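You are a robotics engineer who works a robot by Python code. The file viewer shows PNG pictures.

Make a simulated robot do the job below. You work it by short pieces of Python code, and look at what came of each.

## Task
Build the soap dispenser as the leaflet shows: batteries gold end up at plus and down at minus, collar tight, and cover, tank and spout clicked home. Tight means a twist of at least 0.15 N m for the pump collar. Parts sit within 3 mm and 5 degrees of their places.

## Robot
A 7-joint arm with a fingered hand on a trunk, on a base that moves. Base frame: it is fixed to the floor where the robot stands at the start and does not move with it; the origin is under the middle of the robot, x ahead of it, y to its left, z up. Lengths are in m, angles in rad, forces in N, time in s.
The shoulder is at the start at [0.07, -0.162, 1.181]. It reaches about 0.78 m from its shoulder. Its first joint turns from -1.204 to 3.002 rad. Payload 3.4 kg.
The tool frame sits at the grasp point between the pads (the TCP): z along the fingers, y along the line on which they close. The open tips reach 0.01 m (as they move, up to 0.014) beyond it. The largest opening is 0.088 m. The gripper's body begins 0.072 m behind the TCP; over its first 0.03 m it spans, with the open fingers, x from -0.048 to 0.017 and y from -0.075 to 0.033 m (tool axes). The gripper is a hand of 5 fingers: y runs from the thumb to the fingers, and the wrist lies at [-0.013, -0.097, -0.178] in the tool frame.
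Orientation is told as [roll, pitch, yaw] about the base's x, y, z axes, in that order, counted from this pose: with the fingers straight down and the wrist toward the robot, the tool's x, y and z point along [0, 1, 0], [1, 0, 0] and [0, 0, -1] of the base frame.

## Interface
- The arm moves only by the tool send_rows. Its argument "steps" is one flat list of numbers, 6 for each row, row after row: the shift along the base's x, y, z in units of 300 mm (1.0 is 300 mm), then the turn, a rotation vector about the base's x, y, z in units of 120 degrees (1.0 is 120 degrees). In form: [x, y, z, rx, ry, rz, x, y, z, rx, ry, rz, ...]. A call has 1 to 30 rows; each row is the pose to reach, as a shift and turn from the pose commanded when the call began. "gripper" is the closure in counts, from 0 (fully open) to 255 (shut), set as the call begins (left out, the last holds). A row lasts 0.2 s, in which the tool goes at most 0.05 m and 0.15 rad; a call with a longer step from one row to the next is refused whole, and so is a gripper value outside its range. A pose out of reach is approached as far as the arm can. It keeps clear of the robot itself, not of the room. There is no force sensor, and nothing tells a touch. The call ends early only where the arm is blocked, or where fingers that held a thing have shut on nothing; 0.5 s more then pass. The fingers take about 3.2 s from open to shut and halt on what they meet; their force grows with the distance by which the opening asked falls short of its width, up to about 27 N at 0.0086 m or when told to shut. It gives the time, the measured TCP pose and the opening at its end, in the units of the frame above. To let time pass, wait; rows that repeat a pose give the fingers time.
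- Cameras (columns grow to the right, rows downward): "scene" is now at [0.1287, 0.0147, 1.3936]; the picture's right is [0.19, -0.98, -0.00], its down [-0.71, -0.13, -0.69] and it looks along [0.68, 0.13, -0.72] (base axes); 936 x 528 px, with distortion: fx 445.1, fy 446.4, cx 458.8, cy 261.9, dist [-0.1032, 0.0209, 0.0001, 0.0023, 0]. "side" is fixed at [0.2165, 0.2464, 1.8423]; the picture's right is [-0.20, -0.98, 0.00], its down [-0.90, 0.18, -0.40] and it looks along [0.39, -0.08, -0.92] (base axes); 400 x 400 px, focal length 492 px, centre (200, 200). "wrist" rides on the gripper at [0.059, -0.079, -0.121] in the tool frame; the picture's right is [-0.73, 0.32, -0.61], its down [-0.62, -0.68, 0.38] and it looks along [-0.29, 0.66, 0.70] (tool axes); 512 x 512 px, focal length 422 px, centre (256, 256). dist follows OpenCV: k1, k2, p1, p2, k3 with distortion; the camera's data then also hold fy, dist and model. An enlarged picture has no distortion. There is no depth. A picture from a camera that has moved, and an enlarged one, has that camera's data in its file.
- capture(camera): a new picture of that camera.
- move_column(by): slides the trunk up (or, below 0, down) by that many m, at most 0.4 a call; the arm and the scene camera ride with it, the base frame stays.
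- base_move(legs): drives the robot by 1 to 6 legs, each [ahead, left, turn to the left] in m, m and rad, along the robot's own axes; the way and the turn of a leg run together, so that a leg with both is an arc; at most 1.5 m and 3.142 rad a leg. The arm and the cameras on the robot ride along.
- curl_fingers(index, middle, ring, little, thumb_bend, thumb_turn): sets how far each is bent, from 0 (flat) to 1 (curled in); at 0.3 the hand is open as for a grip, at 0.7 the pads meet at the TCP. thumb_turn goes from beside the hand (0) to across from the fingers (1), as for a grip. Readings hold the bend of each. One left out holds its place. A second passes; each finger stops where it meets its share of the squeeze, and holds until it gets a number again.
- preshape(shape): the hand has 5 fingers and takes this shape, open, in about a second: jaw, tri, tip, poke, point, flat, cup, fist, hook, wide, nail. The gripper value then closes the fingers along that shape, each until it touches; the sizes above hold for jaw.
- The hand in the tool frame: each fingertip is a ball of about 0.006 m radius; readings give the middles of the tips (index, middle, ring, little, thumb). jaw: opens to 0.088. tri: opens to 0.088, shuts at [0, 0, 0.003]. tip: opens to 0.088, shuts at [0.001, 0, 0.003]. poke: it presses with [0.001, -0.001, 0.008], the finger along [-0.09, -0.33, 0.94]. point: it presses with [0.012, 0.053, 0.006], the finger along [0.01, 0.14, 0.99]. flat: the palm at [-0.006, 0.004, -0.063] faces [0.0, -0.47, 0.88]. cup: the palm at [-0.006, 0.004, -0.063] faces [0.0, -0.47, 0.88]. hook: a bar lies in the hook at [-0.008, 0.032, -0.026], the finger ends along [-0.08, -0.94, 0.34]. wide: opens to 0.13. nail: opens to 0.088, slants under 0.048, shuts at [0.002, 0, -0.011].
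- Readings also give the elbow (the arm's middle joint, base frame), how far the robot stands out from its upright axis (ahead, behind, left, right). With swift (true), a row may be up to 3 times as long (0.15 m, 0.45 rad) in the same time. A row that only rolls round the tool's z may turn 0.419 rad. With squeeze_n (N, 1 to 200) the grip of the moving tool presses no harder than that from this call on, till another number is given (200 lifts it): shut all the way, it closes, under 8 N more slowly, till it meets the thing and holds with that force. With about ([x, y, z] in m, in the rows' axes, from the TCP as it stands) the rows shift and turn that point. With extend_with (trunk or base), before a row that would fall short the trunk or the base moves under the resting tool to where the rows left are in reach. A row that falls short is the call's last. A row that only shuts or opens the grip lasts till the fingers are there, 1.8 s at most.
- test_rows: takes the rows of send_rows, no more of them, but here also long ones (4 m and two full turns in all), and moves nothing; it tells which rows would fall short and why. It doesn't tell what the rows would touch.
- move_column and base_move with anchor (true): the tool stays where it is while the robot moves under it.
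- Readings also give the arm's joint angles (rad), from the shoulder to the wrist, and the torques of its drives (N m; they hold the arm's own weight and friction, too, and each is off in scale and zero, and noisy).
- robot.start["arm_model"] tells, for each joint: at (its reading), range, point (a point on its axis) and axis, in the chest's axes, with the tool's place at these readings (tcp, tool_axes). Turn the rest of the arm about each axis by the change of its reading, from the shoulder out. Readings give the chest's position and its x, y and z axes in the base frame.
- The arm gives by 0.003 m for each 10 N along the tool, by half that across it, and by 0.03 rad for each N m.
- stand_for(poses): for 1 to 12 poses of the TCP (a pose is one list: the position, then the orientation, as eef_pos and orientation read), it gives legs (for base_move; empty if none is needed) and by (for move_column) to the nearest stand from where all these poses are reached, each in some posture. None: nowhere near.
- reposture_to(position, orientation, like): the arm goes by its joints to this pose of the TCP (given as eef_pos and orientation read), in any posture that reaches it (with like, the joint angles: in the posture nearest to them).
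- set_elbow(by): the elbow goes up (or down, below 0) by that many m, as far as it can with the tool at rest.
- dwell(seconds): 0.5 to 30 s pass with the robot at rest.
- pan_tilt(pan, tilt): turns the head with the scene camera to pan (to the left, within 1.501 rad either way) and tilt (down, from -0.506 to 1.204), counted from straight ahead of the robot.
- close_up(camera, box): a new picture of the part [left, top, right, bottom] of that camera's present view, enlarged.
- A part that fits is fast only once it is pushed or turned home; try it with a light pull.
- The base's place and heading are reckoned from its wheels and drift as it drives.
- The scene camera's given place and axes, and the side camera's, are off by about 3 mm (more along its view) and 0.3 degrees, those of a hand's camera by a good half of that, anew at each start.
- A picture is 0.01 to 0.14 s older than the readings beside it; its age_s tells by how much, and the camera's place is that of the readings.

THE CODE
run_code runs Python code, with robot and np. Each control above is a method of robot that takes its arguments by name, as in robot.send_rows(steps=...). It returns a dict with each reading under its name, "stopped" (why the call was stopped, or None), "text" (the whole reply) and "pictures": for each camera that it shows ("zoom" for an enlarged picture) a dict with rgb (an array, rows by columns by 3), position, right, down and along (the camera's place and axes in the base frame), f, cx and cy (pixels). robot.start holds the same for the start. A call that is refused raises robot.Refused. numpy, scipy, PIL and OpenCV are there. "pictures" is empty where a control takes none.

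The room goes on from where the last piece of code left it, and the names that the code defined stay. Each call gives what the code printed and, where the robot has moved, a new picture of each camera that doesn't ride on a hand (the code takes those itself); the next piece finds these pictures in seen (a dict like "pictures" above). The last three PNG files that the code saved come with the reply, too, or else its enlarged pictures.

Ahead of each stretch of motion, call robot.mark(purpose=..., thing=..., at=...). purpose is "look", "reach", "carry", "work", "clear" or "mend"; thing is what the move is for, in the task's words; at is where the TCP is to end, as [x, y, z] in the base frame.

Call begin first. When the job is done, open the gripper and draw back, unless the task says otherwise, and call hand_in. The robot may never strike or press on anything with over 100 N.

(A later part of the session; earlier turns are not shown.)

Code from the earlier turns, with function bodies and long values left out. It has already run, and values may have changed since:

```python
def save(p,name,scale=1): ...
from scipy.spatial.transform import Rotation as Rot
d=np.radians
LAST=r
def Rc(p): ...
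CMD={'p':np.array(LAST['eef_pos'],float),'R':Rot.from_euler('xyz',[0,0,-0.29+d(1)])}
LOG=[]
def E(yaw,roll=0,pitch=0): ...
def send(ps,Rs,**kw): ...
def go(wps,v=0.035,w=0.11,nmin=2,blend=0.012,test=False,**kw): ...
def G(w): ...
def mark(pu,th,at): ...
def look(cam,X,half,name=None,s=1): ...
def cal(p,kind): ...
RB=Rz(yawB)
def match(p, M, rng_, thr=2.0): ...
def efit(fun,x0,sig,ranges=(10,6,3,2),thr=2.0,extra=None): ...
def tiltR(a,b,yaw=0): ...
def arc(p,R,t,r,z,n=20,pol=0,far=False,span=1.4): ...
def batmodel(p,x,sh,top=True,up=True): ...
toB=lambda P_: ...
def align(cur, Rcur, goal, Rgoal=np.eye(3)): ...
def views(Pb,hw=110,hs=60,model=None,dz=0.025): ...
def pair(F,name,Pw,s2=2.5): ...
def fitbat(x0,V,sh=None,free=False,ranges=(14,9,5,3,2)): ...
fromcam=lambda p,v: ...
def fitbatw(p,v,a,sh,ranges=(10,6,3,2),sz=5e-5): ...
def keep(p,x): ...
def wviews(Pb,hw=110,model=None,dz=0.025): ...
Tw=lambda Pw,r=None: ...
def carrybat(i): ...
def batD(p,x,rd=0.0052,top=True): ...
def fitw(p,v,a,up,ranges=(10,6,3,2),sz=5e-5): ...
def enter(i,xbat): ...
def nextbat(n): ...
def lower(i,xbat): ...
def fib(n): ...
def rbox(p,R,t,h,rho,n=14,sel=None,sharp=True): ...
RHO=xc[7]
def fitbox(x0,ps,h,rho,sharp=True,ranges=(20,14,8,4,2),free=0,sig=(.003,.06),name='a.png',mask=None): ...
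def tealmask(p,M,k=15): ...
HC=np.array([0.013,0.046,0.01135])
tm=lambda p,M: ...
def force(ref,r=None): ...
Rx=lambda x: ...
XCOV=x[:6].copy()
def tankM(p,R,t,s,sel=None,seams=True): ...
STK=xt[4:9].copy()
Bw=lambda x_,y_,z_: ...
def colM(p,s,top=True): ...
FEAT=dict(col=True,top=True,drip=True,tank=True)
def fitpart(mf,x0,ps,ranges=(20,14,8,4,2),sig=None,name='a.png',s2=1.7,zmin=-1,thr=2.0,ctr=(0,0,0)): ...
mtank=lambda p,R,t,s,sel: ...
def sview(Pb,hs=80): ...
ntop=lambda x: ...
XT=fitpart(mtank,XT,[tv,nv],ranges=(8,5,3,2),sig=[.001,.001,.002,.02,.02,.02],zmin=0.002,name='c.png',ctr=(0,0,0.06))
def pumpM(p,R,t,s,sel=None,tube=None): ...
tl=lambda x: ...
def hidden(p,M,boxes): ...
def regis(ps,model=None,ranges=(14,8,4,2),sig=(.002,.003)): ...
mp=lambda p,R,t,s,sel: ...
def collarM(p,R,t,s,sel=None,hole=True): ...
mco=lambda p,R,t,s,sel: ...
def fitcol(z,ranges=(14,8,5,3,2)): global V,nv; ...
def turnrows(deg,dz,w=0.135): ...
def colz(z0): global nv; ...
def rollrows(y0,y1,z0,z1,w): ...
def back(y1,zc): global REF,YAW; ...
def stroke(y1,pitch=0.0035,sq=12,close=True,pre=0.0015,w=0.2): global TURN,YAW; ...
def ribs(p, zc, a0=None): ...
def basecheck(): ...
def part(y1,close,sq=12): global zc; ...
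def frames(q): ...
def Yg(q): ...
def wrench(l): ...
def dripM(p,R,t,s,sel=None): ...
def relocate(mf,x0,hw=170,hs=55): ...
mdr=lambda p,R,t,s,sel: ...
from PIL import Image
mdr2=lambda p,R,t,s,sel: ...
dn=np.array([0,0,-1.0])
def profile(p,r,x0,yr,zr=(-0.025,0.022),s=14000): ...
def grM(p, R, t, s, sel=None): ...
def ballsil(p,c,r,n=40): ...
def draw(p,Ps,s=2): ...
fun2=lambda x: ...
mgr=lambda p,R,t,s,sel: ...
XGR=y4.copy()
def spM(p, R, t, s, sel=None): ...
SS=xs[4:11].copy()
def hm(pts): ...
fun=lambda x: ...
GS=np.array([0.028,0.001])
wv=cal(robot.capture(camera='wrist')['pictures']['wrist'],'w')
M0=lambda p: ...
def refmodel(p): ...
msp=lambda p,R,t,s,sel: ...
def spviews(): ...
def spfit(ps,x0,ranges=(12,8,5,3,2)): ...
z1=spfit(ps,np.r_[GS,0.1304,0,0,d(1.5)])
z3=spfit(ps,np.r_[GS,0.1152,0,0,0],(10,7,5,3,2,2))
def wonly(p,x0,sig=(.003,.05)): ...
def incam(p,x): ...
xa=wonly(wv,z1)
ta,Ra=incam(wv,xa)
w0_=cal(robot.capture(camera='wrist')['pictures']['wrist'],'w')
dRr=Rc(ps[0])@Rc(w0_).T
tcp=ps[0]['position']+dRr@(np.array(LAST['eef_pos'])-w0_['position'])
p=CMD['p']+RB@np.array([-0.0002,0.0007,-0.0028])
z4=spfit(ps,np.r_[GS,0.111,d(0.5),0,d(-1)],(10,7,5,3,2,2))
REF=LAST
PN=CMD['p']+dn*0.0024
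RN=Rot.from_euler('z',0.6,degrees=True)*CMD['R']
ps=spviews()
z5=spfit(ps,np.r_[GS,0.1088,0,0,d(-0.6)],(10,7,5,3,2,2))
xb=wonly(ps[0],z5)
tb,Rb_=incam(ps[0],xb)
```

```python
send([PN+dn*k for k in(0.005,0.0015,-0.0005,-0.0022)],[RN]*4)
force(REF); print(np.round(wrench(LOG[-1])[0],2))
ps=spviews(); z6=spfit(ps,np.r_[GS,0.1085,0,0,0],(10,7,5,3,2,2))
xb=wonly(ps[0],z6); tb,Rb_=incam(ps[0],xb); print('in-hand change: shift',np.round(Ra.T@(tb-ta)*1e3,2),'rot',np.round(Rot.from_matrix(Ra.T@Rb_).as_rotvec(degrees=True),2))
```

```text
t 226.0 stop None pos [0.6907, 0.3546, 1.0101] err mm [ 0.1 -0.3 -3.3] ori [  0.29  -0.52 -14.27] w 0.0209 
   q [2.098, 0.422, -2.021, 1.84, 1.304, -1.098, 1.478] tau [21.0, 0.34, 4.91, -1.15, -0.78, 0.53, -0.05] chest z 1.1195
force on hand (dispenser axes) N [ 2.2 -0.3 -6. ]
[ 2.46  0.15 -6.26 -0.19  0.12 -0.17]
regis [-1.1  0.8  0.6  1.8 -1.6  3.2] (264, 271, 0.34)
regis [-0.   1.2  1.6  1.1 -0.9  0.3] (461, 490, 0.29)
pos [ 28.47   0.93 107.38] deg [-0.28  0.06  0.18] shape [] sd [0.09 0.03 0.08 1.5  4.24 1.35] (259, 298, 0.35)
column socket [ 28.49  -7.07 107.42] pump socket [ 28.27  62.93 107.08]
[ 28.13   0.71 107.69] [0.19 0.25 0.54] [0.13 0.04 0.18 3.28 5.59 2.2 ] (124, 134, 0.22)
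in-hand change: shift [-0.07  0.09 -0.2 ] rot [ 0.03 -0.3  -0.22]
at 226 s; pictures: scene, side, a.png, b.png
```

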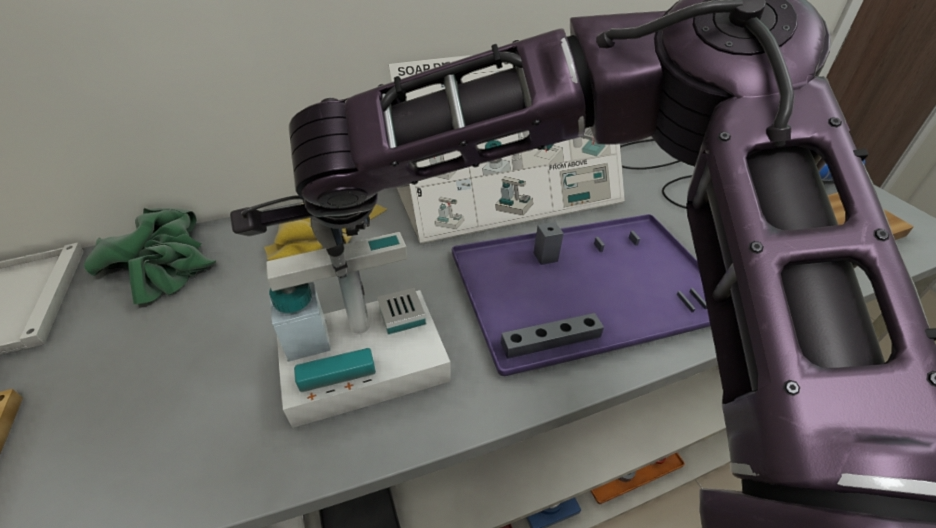

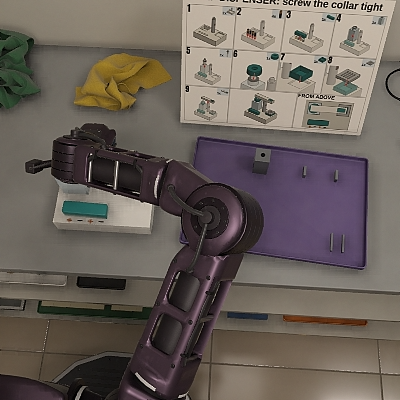

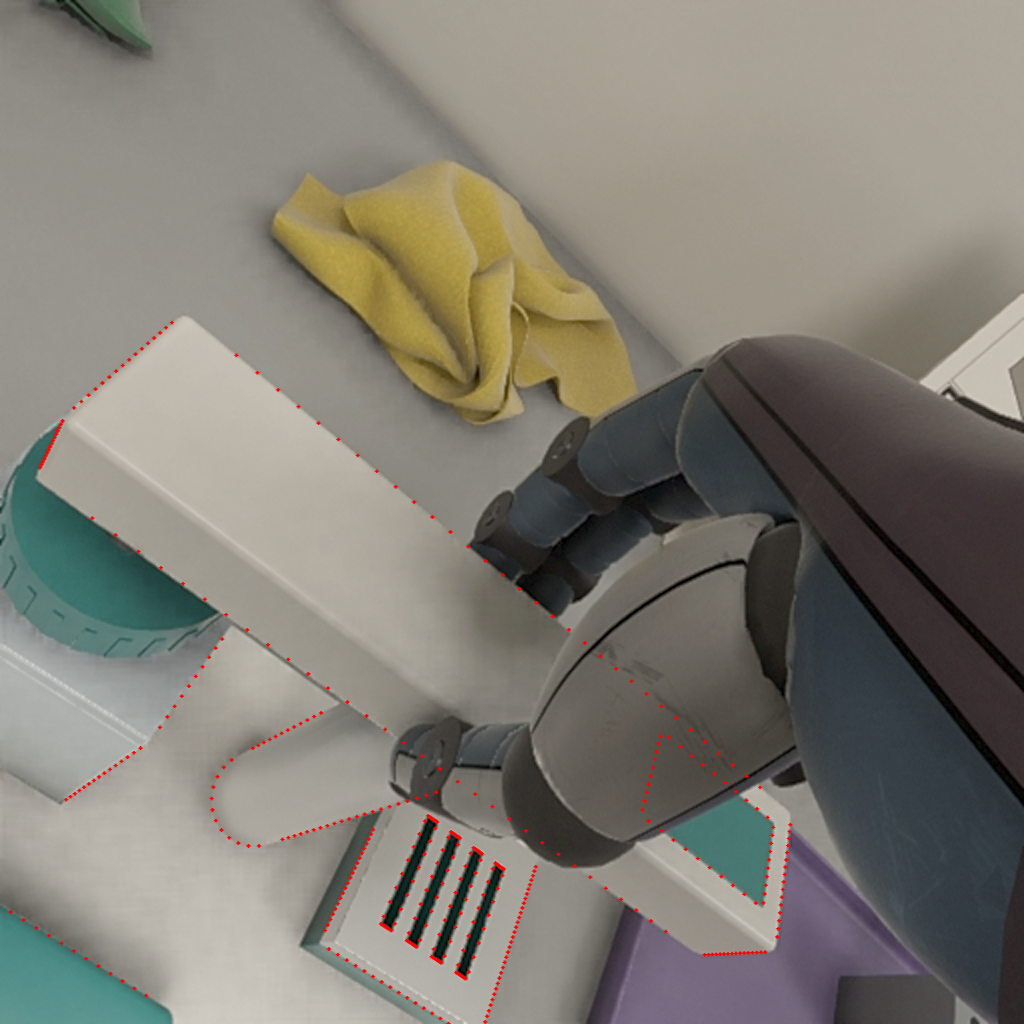

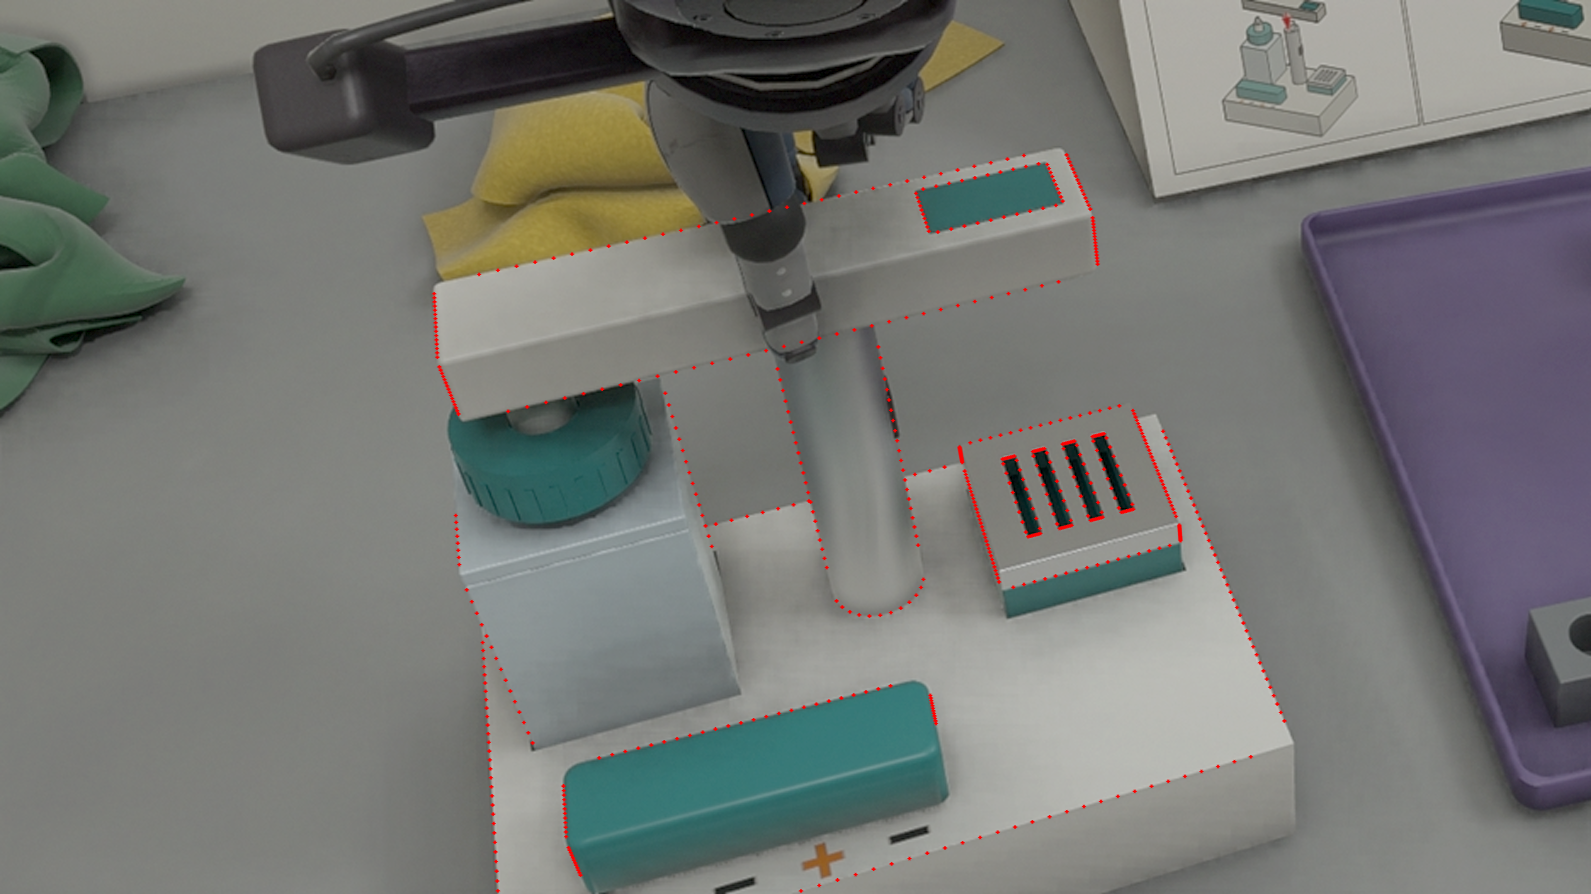

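```python
pe=np.array([0.60,0.17,1.075]); pn=PN+dn*0.001
mark('clear','spout',pe)
send([pn,pn,pn],[RN]*3,gripper=G(0.05))
print(LAST['gripper_width'],LAST['stopped'])
if LAST['gripper_width']>0.042:
    p0=CMD['p'].copy(); wps=[p0+[0,0,0.045],np.r_[p0[:2]+0.15*(pe[:2]-p0[:2]),1.072],(pe,E(-20,0,0))]
    go(wps,test=True); go(wps,v=0.03,gripper=0)
```

```text
t 227.1 stop None pos [0.6896, 0.355, 1.0116] err mm [-1.   0.1  1.4] ori [  0.46  -0.74 -14.21] w 0.0498 
   q [2.094, 0.422, -2.021, 1.841, 1.297, -1.094, 1.482] tau [16.32, 0.32, 3.14, -1.27, -0.45, 0.07, -0.08] chest z 1.1207
0.0498 None
9 every row is in reach
fingertips at the last pose, as now bent (base frame): [[0.631, 0.166, 1.071], [0.626, 0.153, 1.072], [0.587, 0.152, 1.125], [0.583, 0.143, 1.13], [0.569, 0.181, 1.073]]
t 229.7 stop None pos [0.5965, 0.1671, 1.075] err mm [-3.5 -2.9  0. ] ori [  0.11  -0.11 -20.11] w 0.0864 
   q [2.344, 1.009, -2.079, 1.977, 1.447, -1.208, 1.03] tau [11.94, -3.65, 3.3, -0.91, -0.48, 0.22, -0.02] chest z 1.12
at 230 s; pictures: scene, side
```

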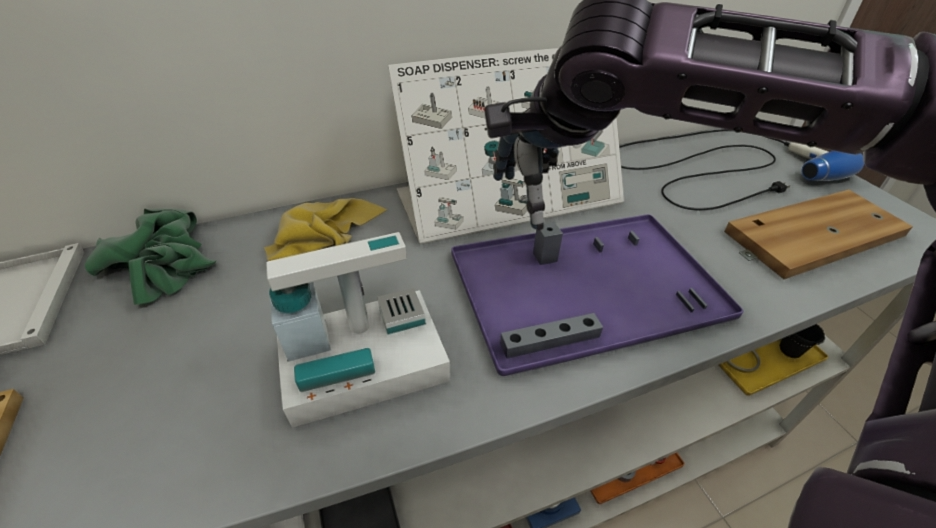

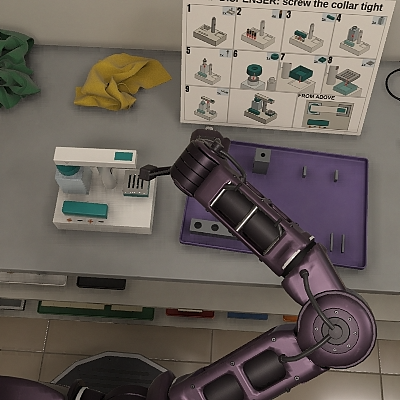

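```python
nv=regis([cal(look('scene',Bw(0.015,0,0.06),95),'n')],ranges=(8,4,2,2))[0]; tv=regis([cal(look('side',Bw(0.005,0,0.05),62),'t')],ranges=(6,4,2,2))[0]
pp=(tv,nv)
print('spout'); zf=fitpart(msp,z6,pp,ranges=(4,3,2,2))
print('grille'); gf=fitpart(mgr,XGR,pp,ranges=(4,3,2,2))
print('cover'); cf=fitpart(lambda p,R,t,s,sel:rbox(p,R,t,HC,RHO,12,sel),XCOV[:6],pp,ranges=(4,3,2,2),zmin=0.003); print(np.round(np.array(XCOV[:3])*1e3,1))
print('tank'); tf=fitpart(lambda p,R,t,s,sel:rbox(p,R,t,np.array([STK[0],STK[0],STK[1]/2]),0.0004,20,sel),XT[:6],pp,ranges=(3,2,2),zmin=0.003); print(np.round(np.array(XT[:3])*1e3,1))
save(nv,'a.png',1.6); save(tv,'b.png',2.5)
s0_=robot.start['pictures']['side']['rgb']; s1_=robot.capture(camera='side')['pictures']['side']['rgb']
Image.fromarray(np.hstack([s0_,s1_]).astype(np.uint8)).resize((1600,800),Image.LANCZOS).save('c.png')
```

```text
regis [-0.2  1.2  1.7  1.  -0.6  0.4] (471, 504, 0.32)
regis [-0.1  0.7  1.6  0.7 -0.3  0.1] (415, 440, 0.27)
spout
pos [ 28.09   1.14 107.69] deg [-0.21  0.23  0.2 ] shape [] sd [0.11 0.04 0.09 1.76 5.09 1.7 ] (301, 336, 0.34)
grille
pos [ 27.84 -64.5   19.8 ] deg [0.36 1.13 0.29] shape [] sd [0.09 0.03 0.12 4.92 3.34 2.06] (449, 484, 0.3)
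cover
pos [-38.84  34.04   0.79] deg [-0.01 -0.08 -1.96] shape [] sd [ 0.4   0.09  0.24  6.61 24.48  4.32] (117, 120, 0.23)
[-38.8  33.9   0.9]
tank
pos [ 28.49  63.19 -24.51] deg [ 0.33 -0.46  0.79] shape [] sd [ 0.75  0.23  0.28  2.71 10.27  2.72] (96, 110, 0.25)
[ 27.6  62.7 -25.2]
at 230 s; pictures: a.png, b.png, c.png
```

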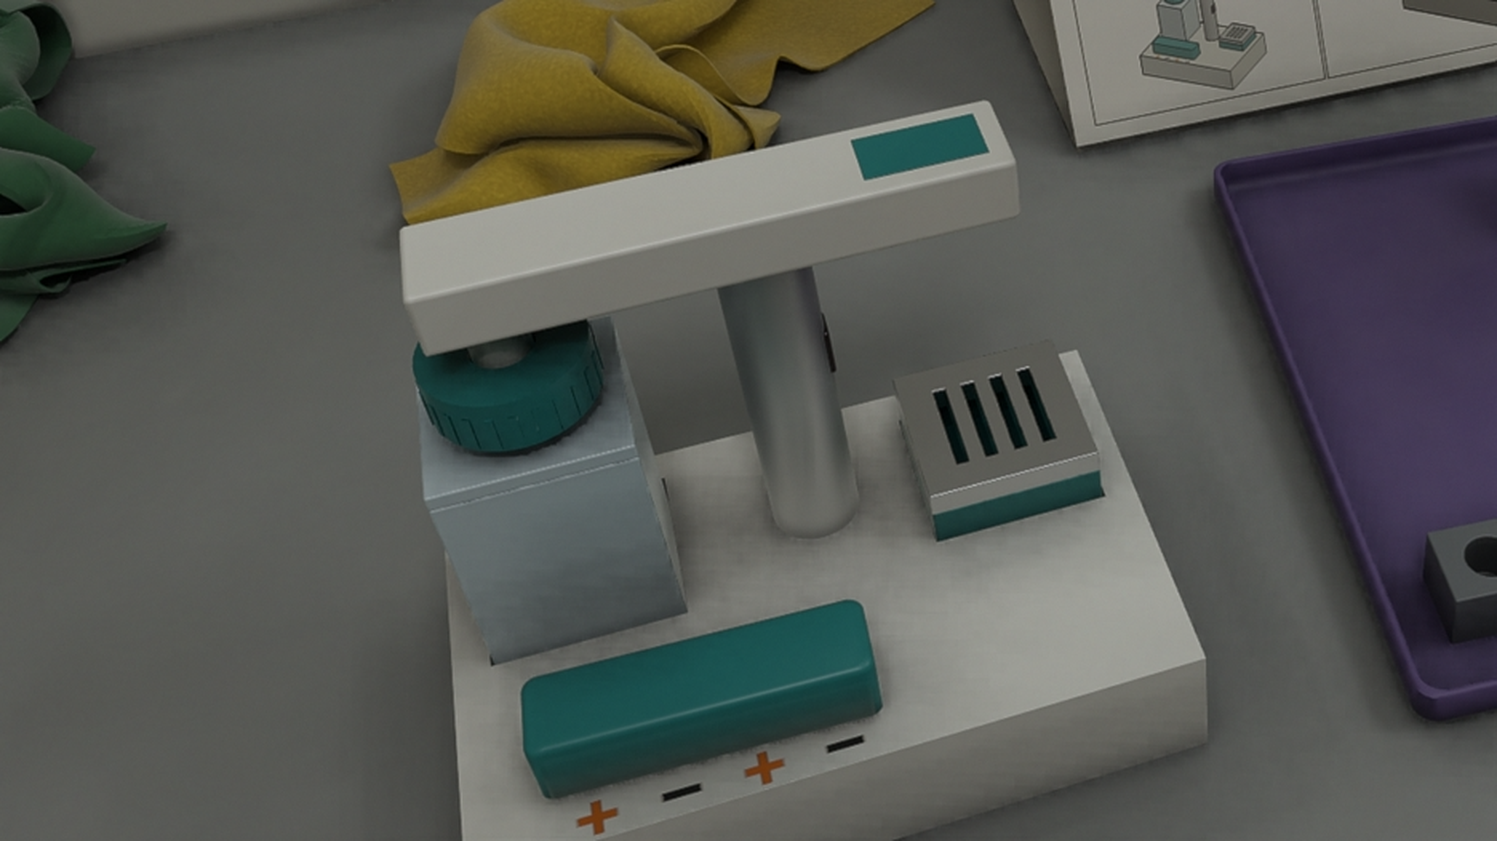

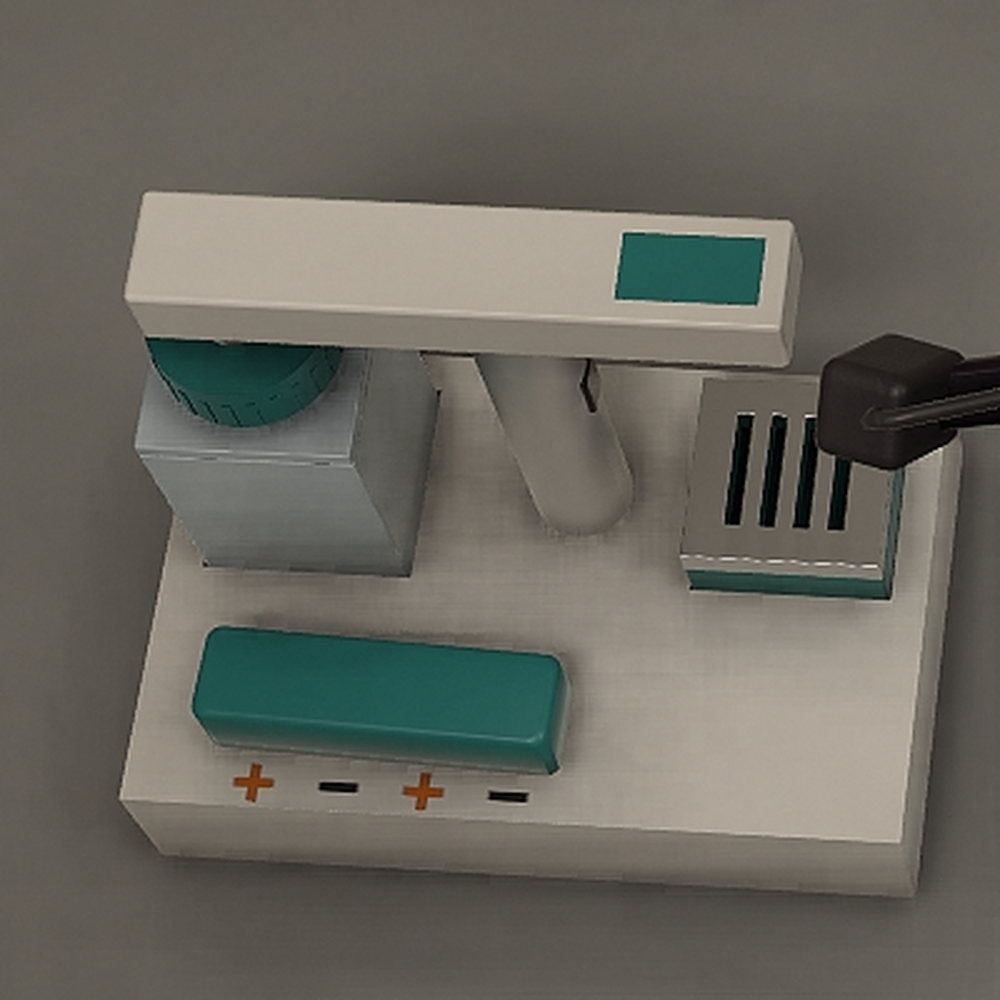

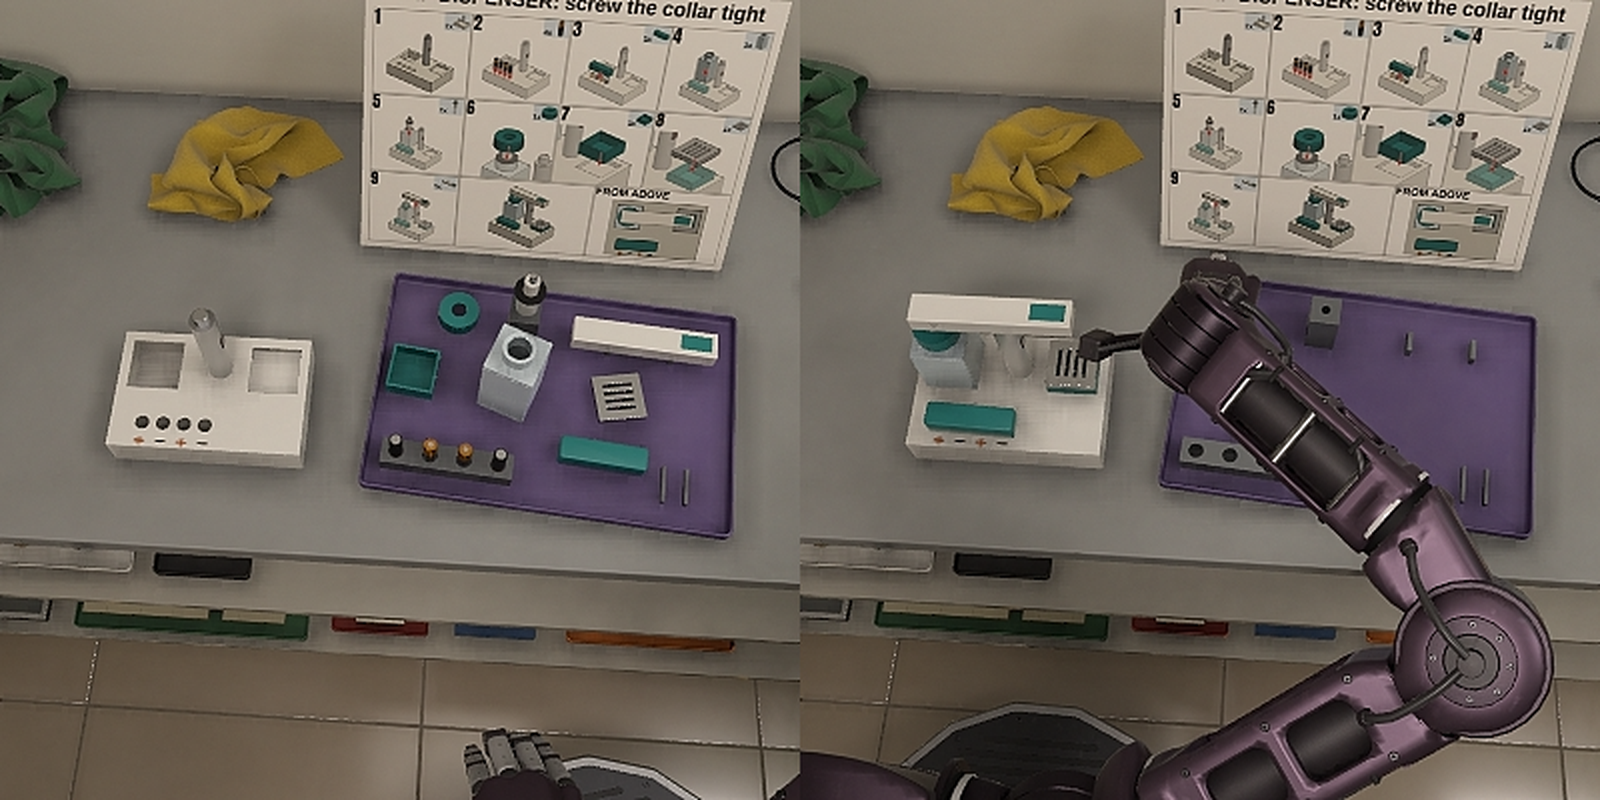

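Request:
hand_in()

```text
Handed in.
```

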